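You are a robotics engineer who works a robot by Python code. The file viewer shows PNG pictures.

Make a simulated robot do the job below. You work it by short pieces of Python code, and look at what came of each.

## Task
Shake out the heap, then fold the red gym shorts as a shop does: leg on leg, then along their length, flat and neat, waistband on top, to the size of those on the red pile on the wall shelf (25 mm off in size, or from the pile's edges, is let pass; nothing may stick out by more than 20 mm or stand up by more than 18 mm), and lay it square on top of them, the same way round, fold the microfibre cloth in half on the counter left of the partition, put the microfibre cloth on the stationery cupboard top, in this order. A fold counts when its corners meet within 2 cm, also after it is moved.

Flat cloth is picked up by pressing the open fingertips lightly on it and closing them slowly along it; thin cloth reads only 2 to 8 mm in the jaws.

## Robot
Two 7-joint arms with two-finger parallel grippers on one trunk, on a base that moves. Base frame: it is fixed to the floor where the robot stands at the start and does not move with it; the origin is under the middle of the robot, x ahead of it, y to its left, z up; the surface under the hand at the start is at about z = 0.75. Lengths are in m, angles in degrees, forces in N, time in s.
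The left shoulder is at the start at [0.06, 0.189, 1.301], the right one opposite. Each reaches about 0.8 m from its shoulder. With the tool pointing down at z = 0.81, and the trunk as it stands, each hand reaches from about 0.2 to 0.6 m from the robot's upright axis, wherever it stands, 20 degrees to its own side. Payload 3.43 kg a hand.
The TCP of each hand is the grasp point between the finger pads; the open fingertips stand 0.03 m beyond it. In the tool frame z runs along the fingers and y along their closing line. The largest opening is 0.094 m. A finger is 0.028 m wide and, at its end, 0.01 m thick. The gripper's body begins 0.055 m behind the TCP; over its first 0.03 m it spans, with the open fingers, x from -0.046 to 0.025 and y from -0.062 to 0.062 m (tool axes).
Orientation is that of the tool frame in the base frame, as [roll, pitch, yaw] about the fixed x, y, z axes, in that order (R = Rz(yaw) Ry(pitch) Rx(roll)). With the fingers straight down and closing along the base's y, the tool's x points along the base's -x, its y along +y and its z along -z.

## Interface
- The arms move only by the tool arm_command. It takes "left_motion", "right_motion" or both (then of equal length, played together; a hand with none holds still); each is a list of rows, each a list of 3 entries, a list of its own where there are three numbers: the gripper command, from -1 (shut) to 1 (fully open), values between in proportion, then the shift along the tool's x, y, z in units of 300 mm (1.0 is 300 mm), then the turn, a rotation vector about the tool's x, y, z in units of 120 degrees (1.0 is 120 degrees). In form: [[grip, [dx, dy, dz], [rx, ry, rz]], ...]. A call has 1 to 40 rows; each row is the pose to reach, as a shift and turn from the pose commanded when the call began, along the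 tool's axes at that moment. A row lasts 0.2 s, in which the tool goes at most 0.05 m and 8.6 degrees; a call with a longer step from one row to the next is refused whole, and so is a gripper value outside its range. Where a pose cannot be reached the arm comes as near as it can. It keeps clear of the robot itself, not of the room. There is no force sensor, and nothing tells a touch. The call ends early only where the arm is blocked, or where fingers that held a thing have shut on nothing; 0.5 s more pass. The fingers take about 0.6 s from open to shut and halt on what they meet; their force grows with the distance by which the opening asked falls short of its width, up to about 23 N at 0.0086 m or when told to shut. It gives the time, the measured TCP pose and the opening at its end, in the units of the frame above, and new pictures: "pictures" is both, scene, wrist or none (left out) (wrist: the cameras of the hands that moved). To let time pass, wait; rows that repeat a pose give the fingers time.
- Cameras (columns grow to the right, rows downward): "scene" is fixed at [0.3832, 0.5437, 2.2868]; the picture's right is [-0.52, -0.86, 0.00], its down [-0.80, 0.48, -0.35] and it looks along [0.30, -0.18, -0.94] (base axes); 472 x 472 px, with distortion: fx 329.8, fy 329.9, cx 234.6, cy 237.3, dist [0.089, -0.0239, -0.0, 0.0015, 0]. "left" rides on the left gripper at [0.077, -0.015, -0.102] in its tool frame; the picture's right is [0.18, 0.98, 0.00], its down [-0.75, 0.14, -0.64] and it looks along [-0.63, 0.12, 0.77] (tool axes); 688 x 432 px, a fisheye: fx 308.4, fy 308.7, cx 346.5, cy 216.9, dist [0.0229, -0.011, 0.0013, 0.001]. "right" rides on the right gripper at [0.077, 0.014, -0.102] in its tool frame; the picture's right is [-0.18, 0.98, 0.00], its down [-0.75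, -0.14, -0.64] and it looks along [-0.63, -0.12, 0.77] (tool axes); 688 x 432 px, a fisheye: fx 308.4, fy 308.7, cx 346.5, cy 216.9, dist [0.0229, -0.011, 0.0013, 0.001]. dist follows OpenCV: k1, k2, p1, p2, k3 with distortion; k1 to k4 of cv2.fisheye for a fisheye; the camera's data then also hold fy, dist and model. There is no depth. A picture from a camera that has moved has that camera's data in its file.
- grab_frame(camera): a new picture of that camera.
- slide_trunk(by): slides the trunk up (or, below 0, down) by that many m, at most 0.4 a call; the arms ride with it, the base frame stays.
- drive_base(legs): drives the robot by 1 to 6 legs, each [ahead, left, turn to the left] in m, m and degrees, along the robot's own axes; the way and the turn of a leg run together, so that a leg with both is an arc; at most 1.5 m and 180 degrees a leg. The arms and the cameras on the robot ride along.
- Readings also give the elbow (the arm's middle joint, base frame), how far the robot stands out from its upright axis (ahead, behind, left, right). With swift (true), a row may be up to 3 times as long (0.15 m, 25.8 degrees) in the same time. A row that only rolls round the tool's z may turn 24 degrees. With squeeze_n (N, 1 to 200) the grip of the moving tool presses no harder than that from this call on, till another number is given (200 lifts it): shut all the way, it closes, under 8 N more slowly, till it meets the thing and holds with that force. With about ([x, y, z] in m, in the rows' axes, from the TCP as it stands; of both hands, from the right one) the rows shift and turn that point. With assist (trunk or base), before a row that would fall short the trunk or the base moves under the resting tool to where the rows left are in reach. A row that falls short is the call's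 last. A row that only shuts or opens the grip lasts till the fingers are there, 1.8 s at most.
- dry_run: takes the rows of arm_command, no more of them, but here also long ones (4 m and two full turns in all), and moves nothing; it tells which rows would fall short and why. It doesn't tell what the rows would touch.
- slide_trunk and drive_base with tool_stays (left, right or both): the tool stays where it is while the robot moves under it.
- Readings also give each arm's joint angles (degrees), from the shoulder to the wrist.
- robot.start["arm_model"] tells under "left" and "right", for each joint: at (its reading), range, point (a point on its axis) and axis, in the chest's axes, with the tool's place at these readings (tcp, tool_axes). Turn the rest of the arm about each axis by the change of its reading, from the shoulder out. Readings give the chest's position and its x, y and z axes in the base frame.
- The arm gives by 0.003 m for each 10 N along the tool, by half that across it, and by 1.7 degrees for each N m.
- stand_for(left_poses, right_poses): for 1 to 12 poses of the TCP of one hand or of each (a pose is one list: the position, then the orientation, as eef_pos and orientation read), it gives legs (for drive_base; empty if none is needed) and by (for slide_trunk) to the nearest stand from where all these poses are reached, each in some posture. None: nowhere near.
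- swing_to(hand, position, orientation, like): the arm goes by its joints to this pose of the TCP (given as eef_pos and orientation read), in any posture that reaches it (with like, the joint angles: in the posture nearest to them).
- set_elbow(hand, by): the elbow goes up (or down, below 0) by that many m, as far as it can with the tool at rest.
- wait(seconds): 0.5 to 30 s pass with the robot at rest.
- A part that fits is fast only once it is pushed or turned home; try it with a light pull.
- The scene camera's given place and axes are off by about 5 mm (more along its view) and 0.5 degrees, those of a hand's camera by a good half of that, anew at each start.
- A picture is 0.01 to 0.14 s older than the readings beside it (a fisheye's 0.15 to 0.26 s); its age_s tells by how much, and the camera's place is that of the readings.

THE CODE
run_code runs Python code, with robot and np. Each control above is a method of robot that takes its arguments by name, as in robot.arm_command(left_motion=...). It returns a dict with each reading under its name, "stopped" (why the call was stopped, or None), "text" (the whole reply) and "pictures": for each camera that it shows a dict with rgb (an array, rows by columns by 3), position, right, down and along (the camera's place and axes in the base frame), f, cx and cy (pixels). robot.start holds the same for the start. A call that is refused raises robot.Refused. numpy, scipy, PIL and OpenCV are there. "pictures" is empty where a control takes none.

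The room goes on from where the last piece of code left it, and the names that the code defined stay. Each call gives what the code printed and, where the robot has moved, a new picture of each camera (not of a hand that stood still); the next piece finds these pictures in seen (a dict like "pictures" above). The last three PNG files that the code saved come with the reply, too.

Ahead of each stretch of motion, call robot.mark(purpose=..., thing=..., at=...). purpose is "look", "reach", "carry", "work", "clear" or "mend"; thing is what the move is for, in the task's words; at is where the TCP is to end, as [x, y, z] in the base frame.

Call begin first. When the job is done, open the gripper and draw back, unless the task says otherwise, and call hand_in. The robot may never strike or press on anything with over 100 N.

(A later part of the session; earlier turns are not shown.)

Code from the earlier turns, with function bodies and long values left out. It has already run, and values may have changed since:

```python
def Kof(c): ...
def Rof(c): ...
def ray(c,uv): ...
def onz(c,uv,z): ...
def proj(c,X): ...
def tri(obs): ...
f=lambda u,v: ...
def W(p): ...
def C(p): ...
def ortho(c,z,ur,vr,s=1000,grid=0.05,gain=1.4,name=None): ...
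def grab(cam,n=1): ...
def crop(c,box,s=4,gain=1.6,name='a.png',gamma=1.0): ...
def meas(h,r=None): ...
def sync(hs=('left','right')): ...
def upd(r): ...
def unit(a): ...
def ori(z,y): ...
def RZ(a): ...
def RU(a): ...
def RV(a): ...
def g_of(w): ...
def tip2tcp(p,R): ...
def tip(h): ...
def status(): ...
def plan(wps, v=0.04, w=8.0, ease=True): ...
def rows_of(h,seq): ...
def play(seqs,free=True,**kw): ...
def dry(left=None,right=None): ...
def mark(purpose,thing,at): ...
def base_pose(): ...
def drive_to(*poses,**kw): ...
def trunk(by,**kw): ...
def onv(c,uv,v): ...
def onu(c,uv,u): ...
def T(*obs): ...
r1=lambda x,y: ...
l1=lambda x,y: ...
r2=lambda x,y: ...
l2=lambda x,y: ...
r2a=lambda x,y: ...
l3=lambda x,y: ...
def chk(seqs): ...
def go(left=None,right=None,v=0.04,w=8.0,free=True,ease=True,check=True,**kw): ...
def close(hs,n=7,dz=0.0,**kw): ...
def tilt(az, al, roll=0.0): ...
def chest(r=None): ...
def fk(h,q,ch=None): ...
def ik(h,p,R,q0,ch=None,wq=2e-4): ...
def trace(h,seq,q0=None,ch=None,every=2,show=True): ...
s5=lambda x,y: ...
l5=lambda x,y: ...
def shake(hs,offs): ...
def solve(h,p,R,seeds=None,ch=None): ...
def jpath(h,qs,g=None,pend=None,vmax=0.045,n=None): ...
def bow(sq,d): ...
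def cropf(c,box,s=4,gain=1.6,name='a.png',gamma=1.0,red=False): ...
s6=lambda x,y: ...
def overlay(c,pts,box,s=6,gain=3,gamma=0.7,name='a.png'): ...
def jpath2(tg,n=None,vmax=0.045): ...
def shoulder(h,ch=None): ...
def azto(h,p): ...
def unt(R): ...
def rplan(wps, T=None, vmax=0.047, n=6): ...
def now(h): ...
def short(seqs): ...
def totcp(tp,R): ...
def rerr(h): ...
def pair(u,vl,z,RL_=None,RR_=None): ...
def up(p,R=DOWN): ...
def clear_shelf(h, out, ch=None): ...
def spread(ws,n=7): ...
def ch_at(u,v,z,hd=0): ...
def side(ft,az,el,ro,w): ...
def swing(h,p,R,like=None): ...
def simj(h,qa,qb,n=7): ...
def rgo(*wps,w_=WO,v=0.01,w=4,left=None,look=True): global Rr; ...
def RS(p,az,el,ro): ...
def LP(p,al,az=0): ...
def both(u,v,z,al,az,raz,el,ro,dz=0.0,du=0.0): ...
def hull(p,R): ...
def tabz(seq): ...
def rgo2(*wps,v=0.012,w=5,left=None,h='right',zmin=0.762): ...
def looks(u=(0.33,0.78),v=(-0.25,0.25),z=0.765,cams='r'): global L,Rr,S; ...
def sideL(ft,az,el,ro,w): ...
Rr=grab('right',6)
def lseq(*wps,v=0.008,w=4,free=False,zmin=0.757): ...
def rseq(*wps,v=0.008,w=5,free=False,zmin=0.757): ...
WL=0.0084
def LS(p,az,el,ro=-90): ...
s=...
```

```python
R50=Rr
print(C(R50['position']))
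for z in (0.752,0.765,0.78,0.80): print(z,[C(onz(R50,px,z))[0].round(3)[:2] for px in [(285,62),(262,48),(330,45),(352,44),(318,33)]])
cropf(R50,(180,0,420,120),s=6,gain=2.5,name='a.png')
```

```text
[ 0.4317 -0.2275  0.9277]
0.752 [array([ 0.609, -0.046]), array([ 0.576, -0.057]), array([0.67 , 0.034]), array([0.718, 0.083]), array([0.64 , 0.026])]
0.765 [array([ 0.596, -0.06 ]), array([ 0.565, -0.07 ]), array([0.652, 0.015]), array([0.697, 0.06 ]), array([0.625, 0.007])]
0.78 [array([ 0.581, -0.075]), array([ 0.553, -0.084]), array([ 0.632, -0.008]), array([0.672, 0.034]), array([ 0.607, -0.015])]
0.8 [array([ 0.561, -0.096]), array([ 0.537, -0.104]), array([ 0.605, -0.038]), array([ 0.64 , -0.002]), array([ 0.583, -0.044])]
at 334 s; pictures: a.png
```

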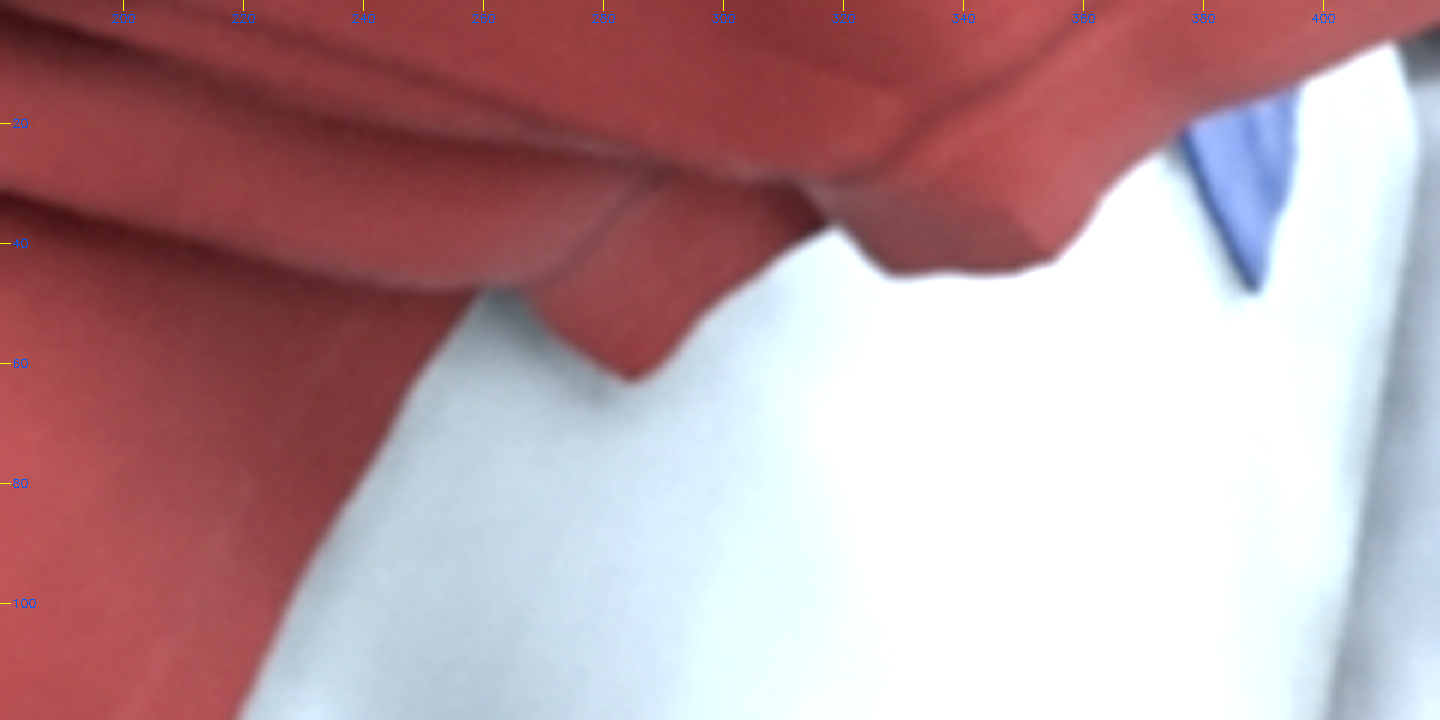

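```python
def two(lw,rw,v=0.015,w=6,zmin=0.76,free=True,**kw):
    d={}
    if lw: d['left']=[(sideL(ft,az,el,ro,w_)+(g_of(w_) if w_>0.009 else -1.0,)) for ft,az,el,ro,w_ in lw]
    if rw: d['right']=[(side(ft,az,el,ro,w_)+(g_of(w_) if w_>0.009 else -1.0,)) for ft,az,el,ro,w_ in rw]
    s=plan(d,v=v,w=w); sh=short(s); tz=min(tabz(s[h]) for h in s); assert not sh and tz>zmin,(sh,tz)
    r=play(s,free=free,**kw)
    if r['stopped']: print(r['text'])
    print('w',r['left_grip_width'],r['right_grip_width'],'qL',r['left_joint angles'],'qR',r['right_joint angles']); return r
two([((0.612,0.058,0.93),-50,5,-90,WL),((0.615,0.055,0.955),-50,0,-90,WL)],[((0.565,-0.14,0.80),56,21,105,0.094),((0.58,-0.085,0.775),55,21,120,0.094)])
looks(cams='r')
```

```text
w 0.008 0.0939 qL [4.8, 42.1, 31.2, 113.2, -55.0, -93.7, 84.7] qR [19.1, 64.8, 12.9, 109.6, -71.1, -71.3, 112.8]
at 337 s; pictures: scene, right, left, b.png, c.png
```

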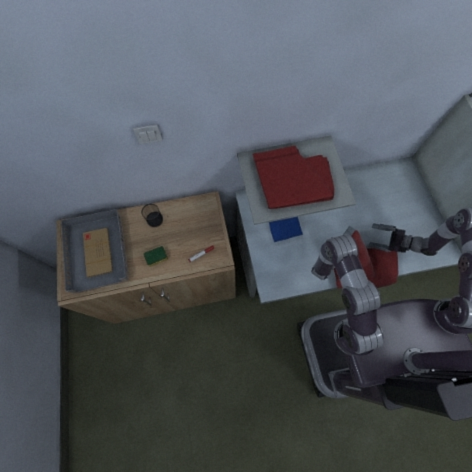

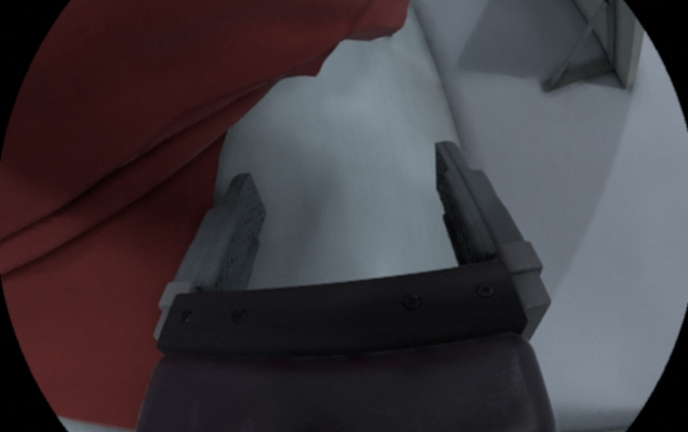

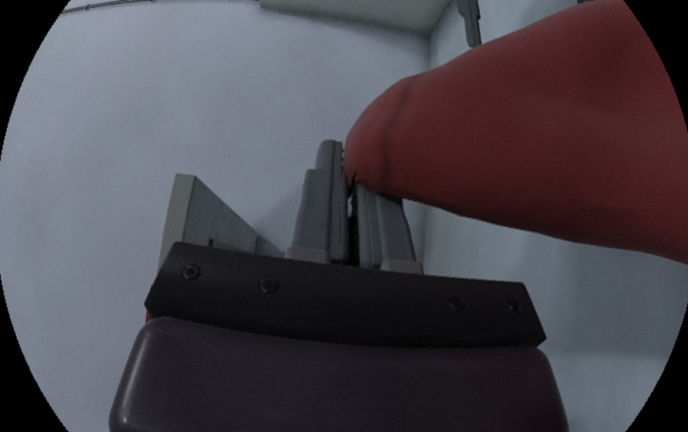

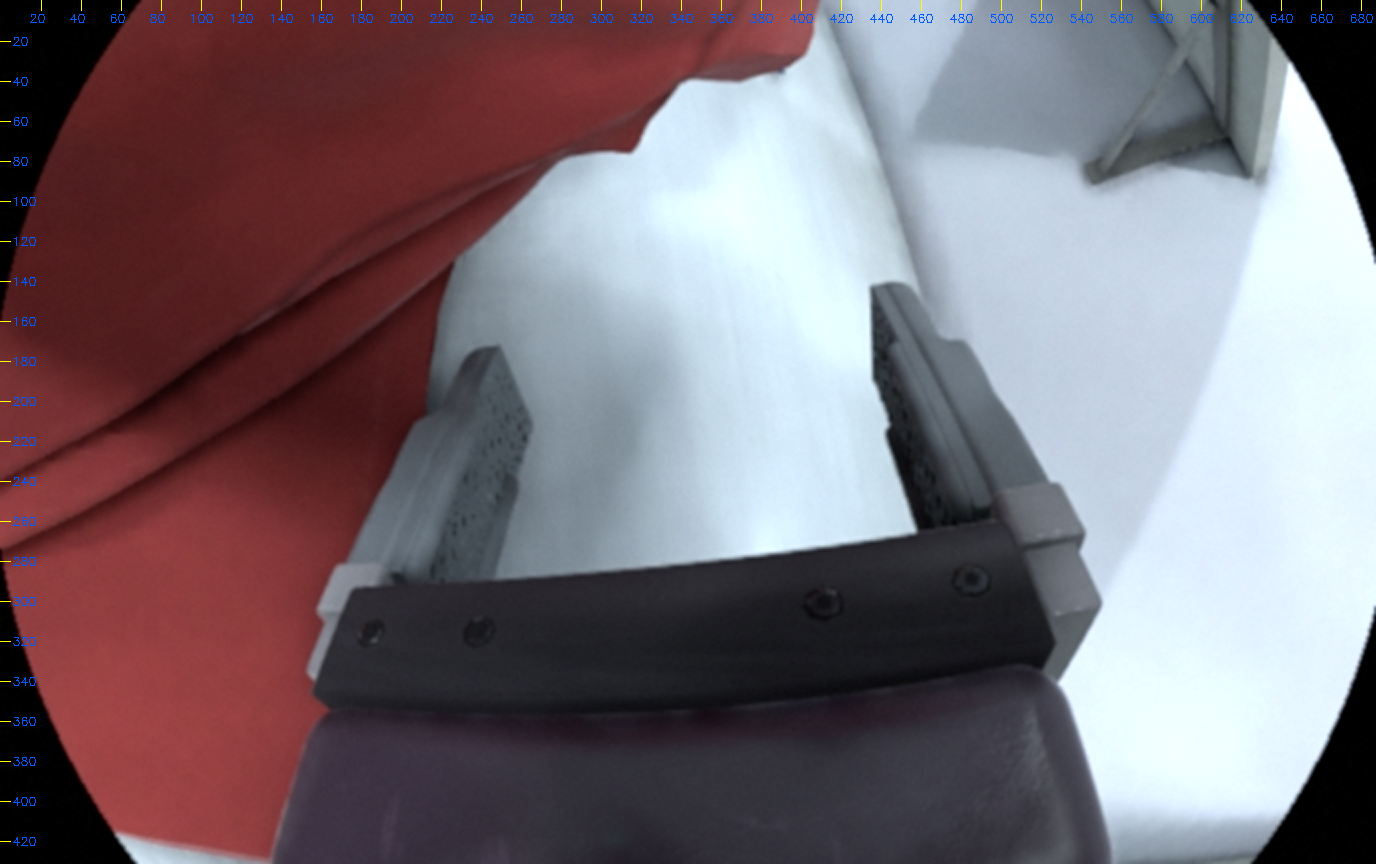

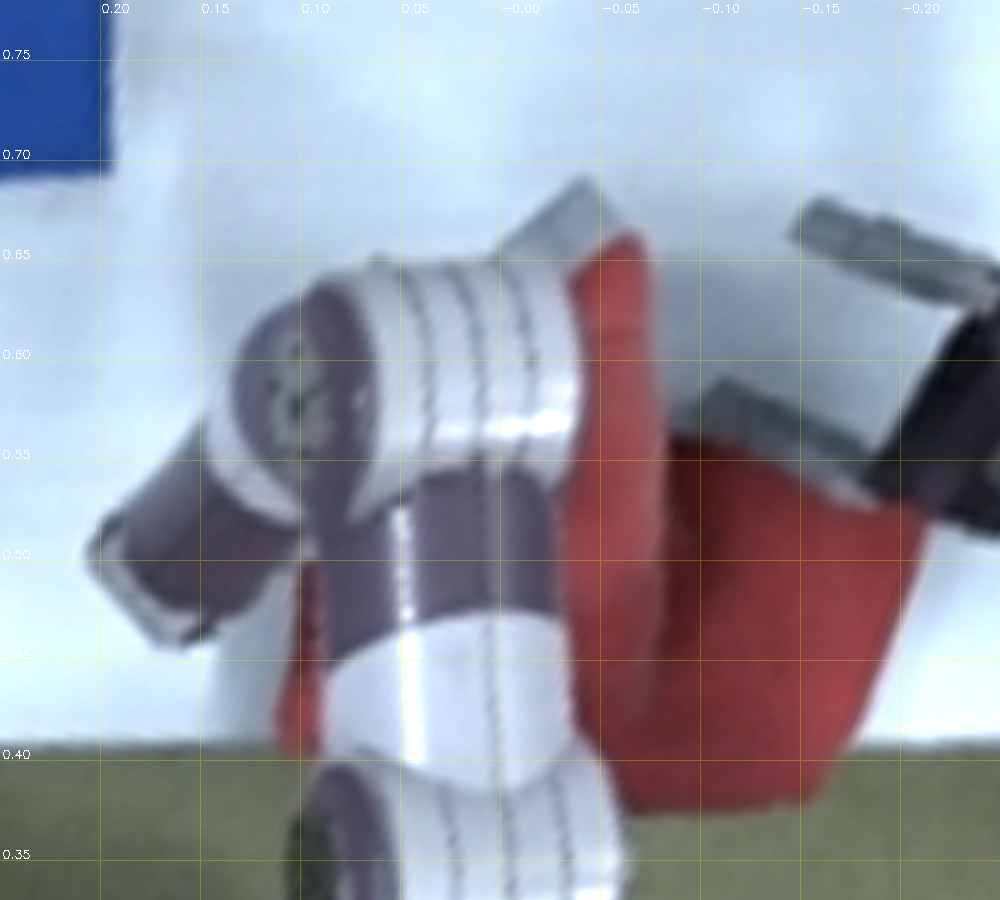

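```python
R51=Rr
two(None,[((0.615,-0.045,0.766),55,21,125,0.094)])
looks(cams='r'); R52=Rr; cropf(R52,(200,0,480,170),s=5,gain=2.5,name='a.png')
```

```text
w 0.008 0.0939 qL [4.8, 42.1, 31.3, 113.2, -55.0, -93.7, 84.6] qR [11.0, 68.4, 10.6, 103.5, -64.7, -70.0, 122.2]
at 338 s; pictures: scene, right, b.png, c.png, a.png
```

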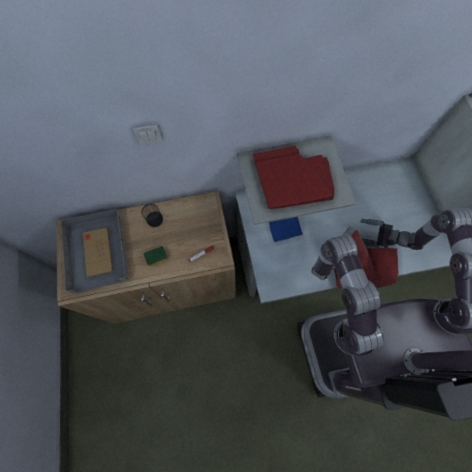

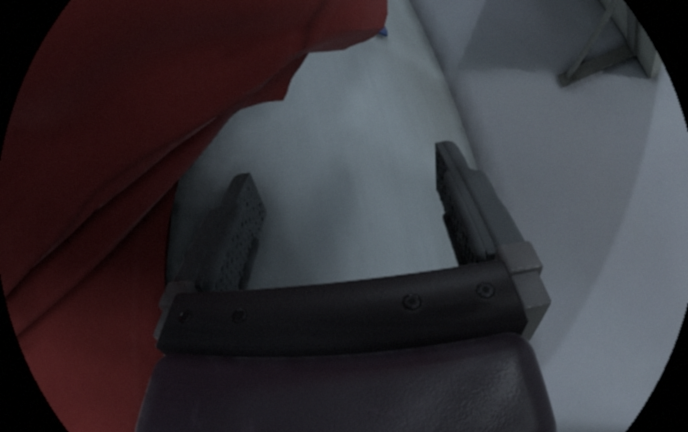

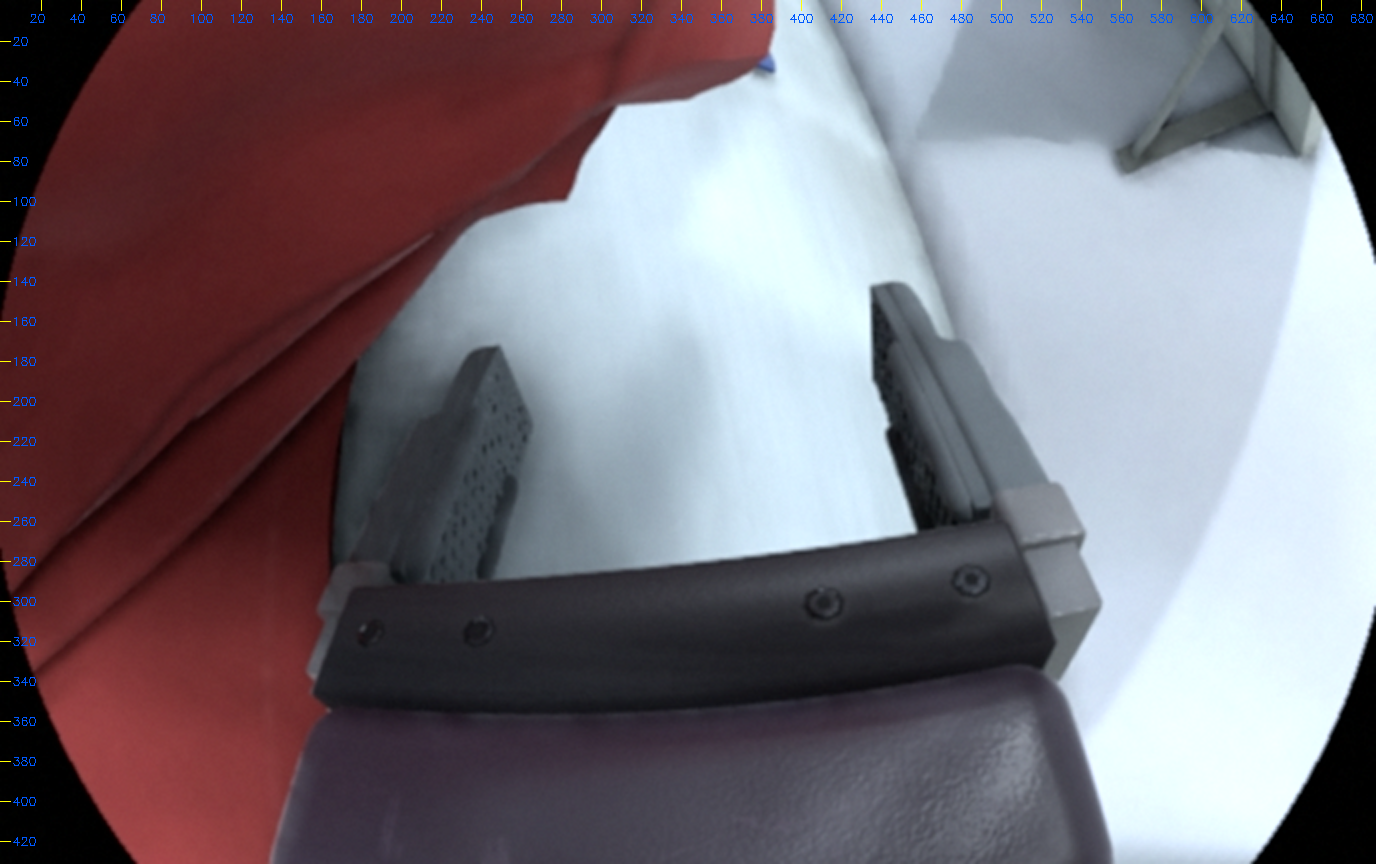

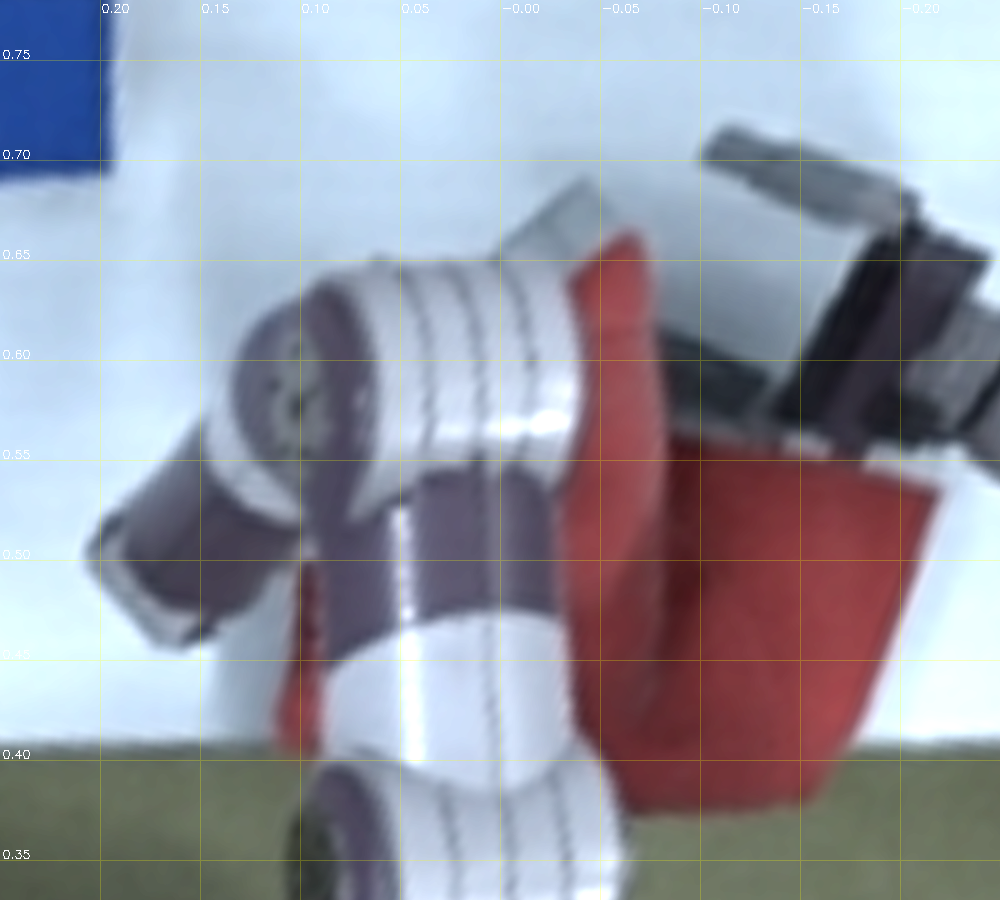

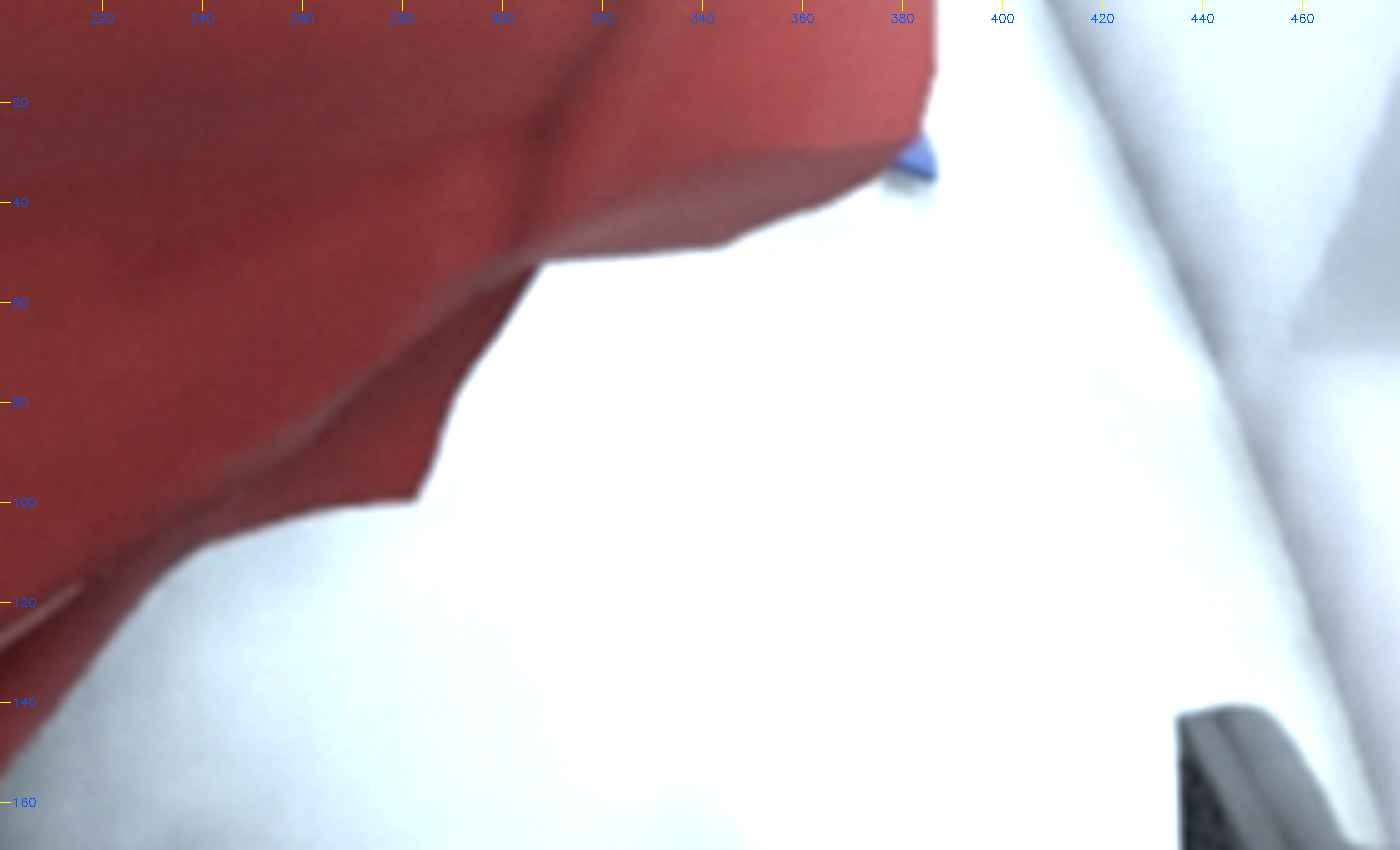

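```python
for n,a,b in [('inner corner',(316,75),(283,99)),('inner seam',(280,79),(240,109)),('outer crease',(402,26),(383,28)),('outer corner',(368,40),(343,49)),('outer seam',(345,38),(306,50))]:
    print(n,T((R51,a),(R52,b)))
print(tip('left'))
```

```text
inner corner (array([ 0.6275, -0.0024,  0.7886]), [0.0001, 0.0001])
inner seam (array([ 0.6096, -0.0013,  0.771 ]), [0.0003, 0.0003])
outer crease (array([ 0.6281, -0.0116,  0.8599]), [0.0005, 0.0005])
outer corner (array([0.6362, 0.0034, 0.8309]), [0.0003, 0.0003])
outer seam (array([ 0.6119, -0.0088,  0.8311]), [0.0001, 0.0001])
[0.6156 0.0552 0.964 ]
at 338 s; pictures: none, as the robot has not moved
```

```python
two([((0.605,0.02,0.978),-50,0,-90,WL),((0.59,-0.022,0.975),-50,0,-90,WL),((0.588,-0.026,0.955),-50,0,-90,WL)],None,v=0.012)
looks(cams='r')
```

```text
w 0.008 0.0939 qL [-13.2, 40.7, 33.9, 115.8, -37.9, -98.5, 83.3] qR [11.0, 68.4, 10.6, 103.5, -64.7, -70.0, 122.1]
at 341 s; pictures: scene, left, b.png, c.png
```

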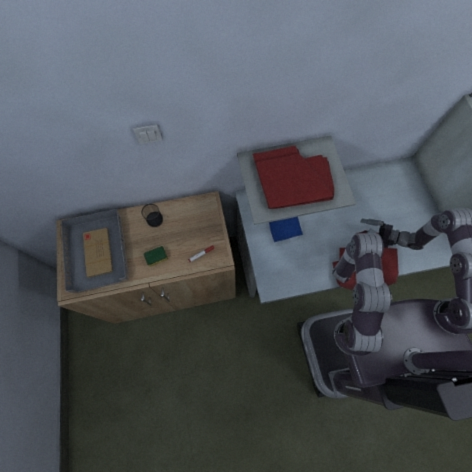

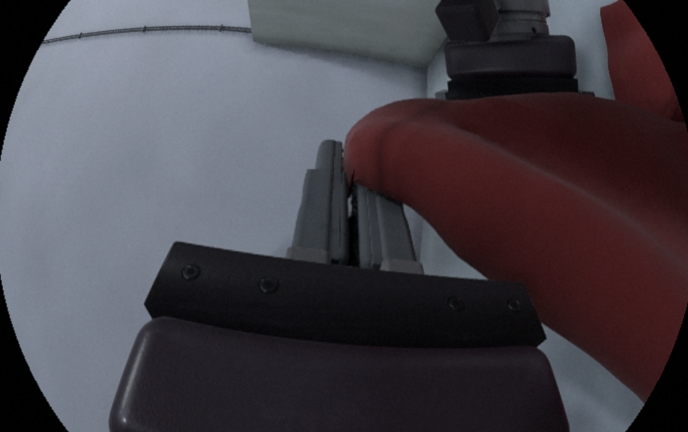

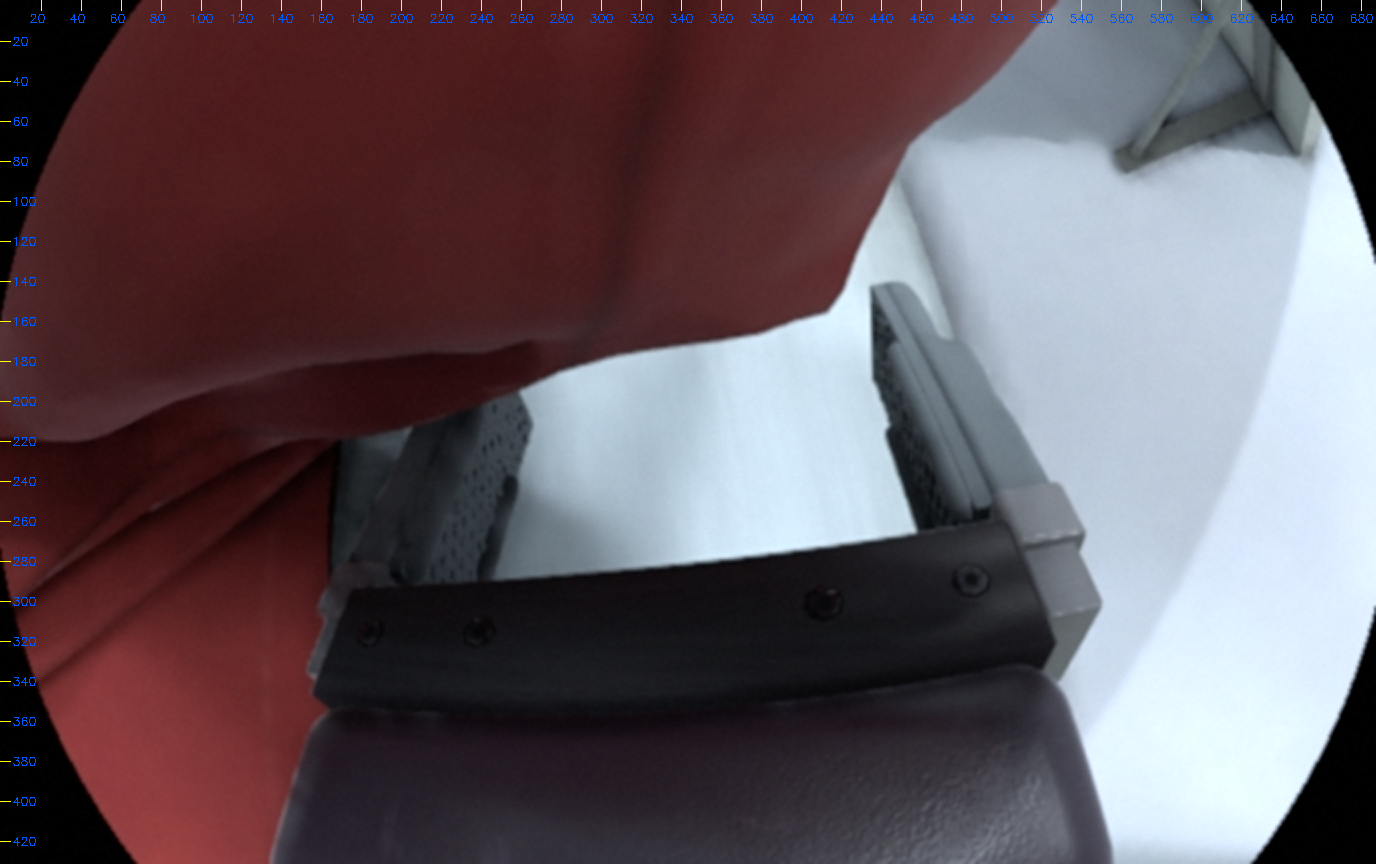

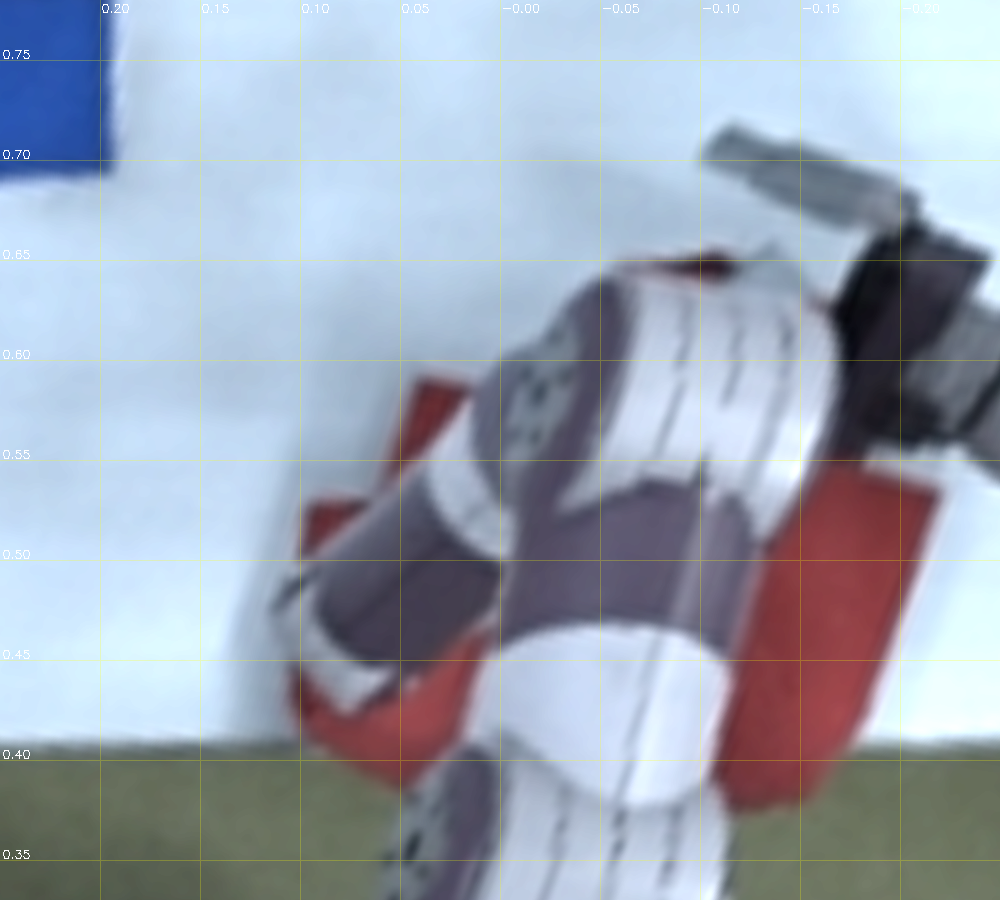

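```python
status()
looks(u=(0.35,0.8),v=(-0.3,0.2),z=0.78,cams='lr')
```

```text
t 340.3 stopped None base [0.1321 0.0205] 0.2 chest z 1.1076
  left tcp [ 0.5687 -0.0032  0.9643] tip [ 0.5879 -0.0263  0.9644] z [ 0.64 -0.77  0.  ] y [ 0.  0. -1.] w 0.008 err [0. 0. 0.] 
      q [-13.2, 40.7, 33.9, 115.8, -37.9, -98.5, 83.3] elb [0.45  0.152 1.237]
  right tcp [ 0.6314 -0.0726  0.8158] tip [ 0.6475 -0.0497  0.805 ] z [ 0.54  0.76 -0.36] y [ 0.64 -0.08  0.77] w 0.0939 err [-0.     -0.0002  0.0001] 
      q [11.0, 68.4, 10.6, 103.5, -64.7, -70.0, 122.1] elb [ 0.498 -0.225  1.163]
at 341 s; pictures: b.png, a.png, c.png
```

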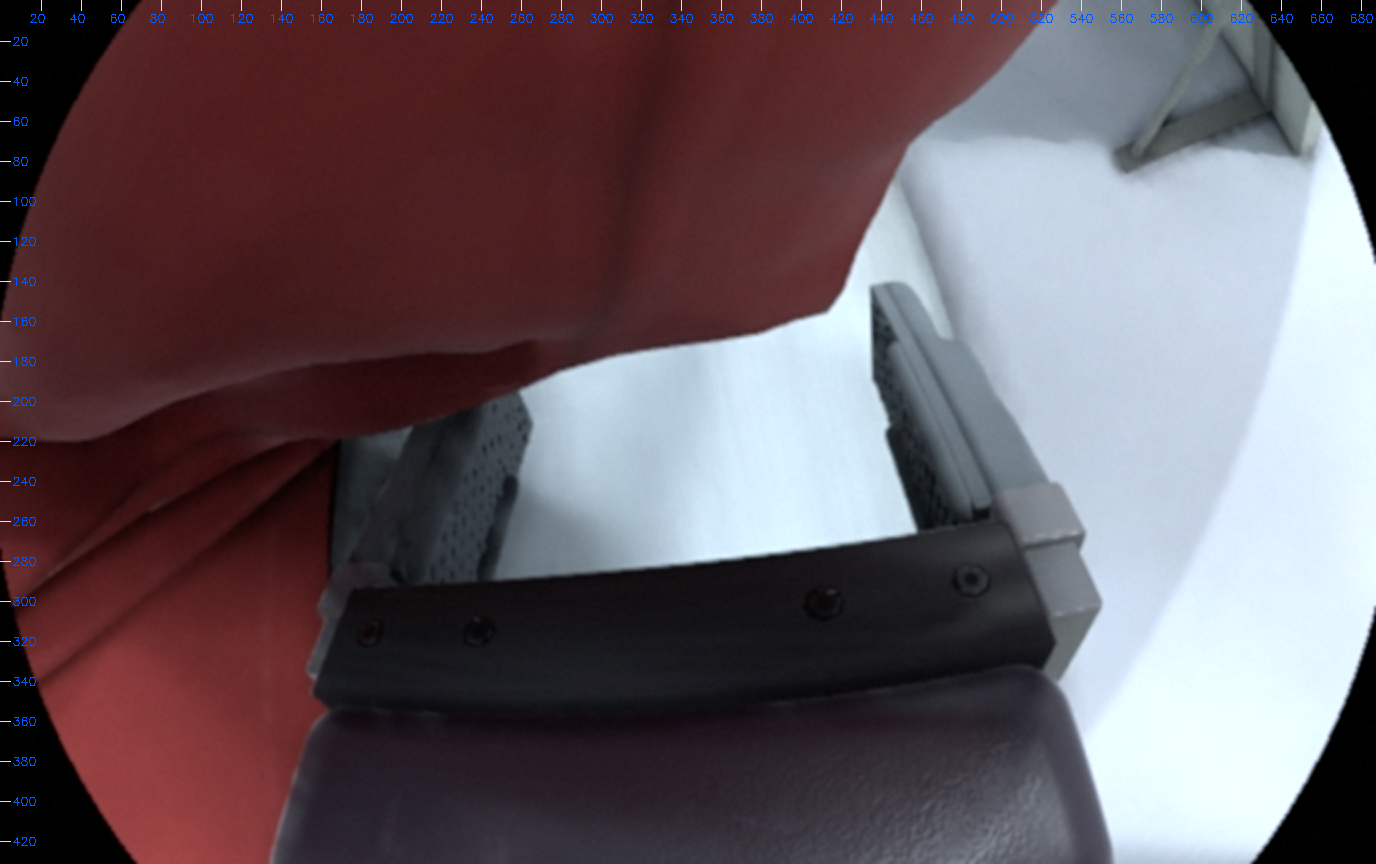

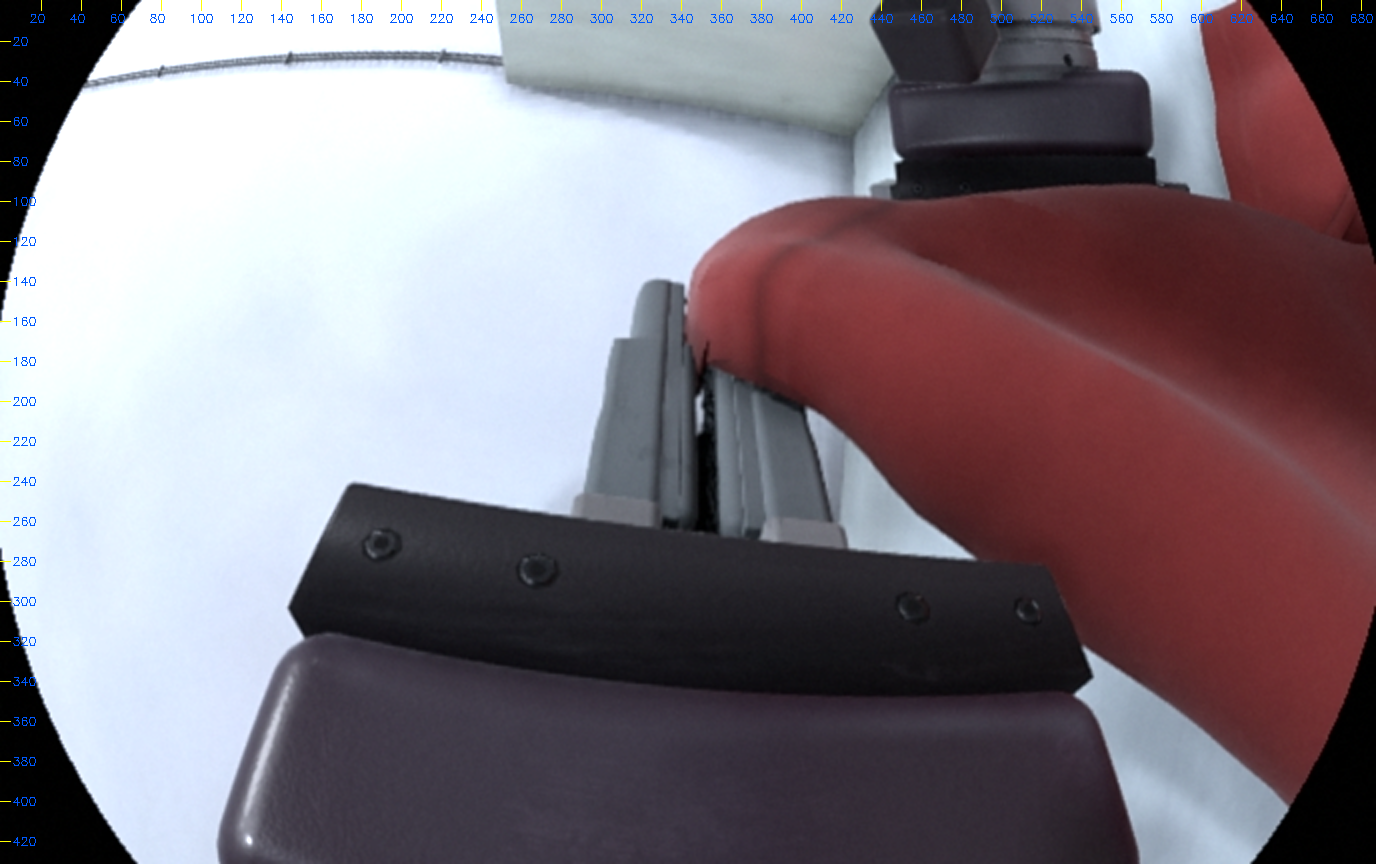

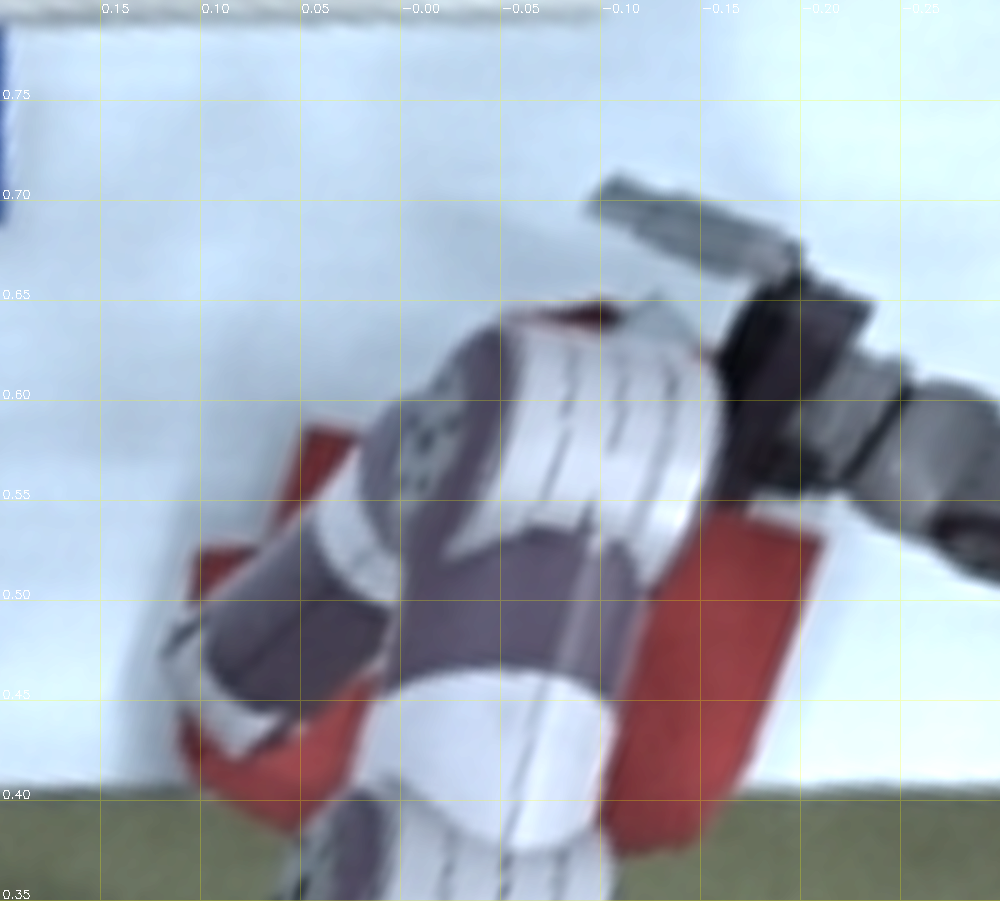

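```python
import time
Rr=grab('right',12)
cropf(Rr,(100,100,460,320),s=4,gain=3.5,name='a.png',gamma=0.8)
print(Rr.keys())
```

```text
dict_keys(['position', 'right', 'down', 'along', 'f', 'cx', 'cy', 'fy', 'dist', 'model', 'age_s', 'rgb'])
at 341 s; pictures: a.png
```

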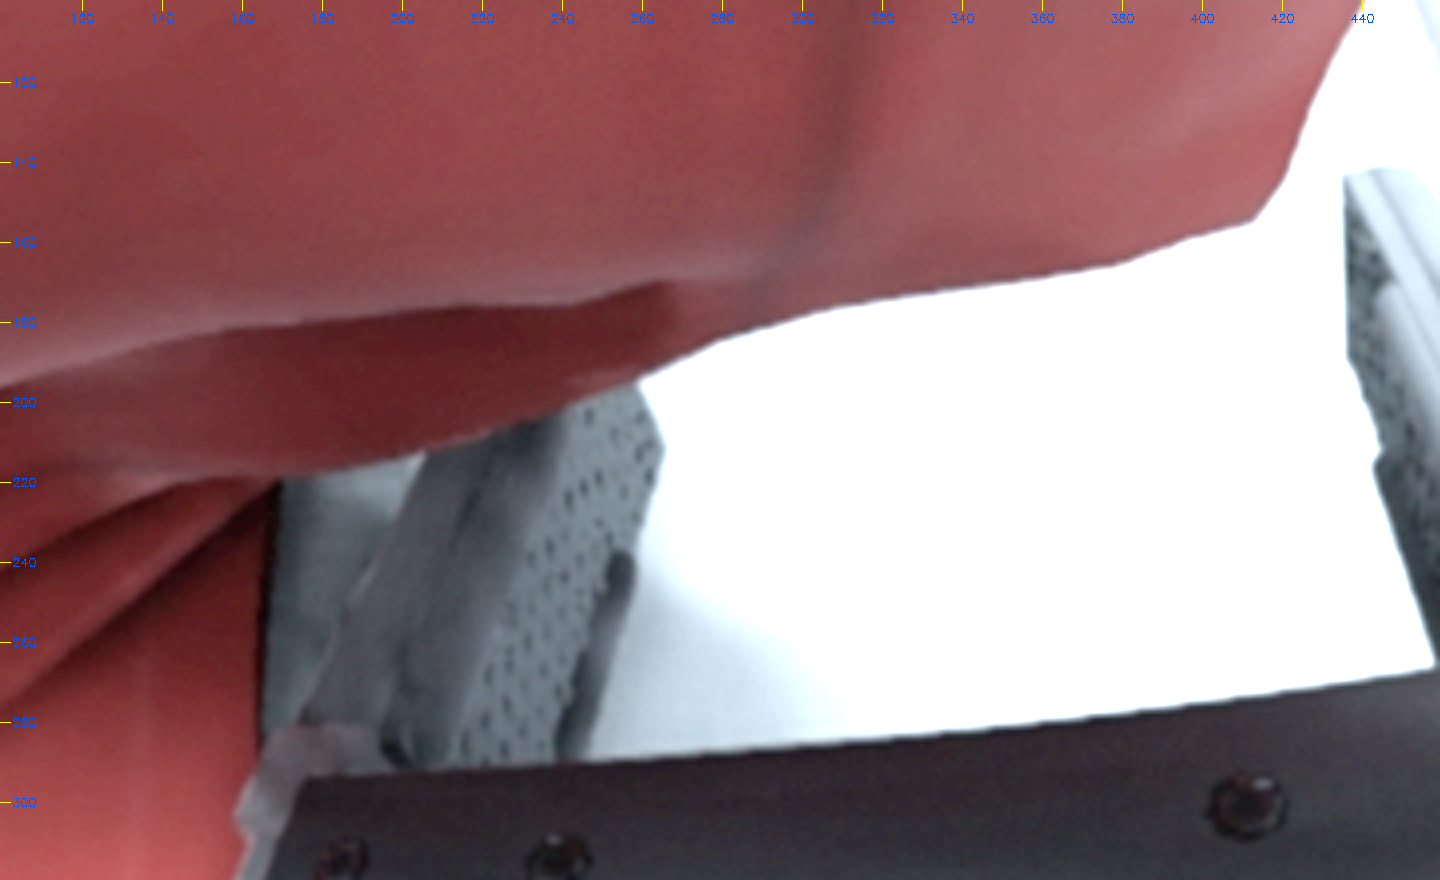

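```python
for az,el,ro in [(80,21,125),(80,21,130),(85,20,130),(75,21,130)]:
    p,R=side((0.615,-0.045,0.766),az,el,ro,0.094)
    s=plan({'right':[(p,R,1.0)]},v=0.015,w=6)
    print(az,el,ro,'short',short(s),'tabz',tabz(s['right']),'cam',(p+R@[0.077,0.014,-0.102]).round(3),'upper tip',(p+R@[0,0.052,0.03]).round(3))
mark('mend','red gym shorts',side((0.615,-0.045,0.766),80,21,128,0.094)[0])
r=two([((0.588,-0.026,0.970),-50,0,-90,WL)],[((0.615,-0.045,0.766),80,21,128,0.094)],v=0.015,w=5)
looks(u=(0.35,0.8),v=(-0.3,0.2),z=0.78,cams='lr')
```

```text
80 21 125 short [] tabz 0.764 cam [ 0.575 -0.127  0.905] upper tip [ 0.679 -0.025  0.846]
80 21 130 short [] tabz 0.762 cam [ 0.584 -0.128  0.907] upper tip [ 0.686 -0.028  0.84 ]
85 20 130 short [] tabz 0.76 cam [ 0.591 -0.133  0.905] upper tip [ 0.684 -0.024  0.841]
75 21 130 short [] tabz 0.762 cam [ 0.576 -0.125  0.907] upper tip [ 0.687 -0.035  0.84 ]
w 0.008 0.0939 qL [-13.3, 37.9, 33.3, 118.1, -37.2, -97.6, 84.5] qR [11.9, 77.1, 1.5, 85.6, -97.4, -70.2, 145.1]
at 342 s; pictures: scene, right, left, b.png, a.png, c.png
```

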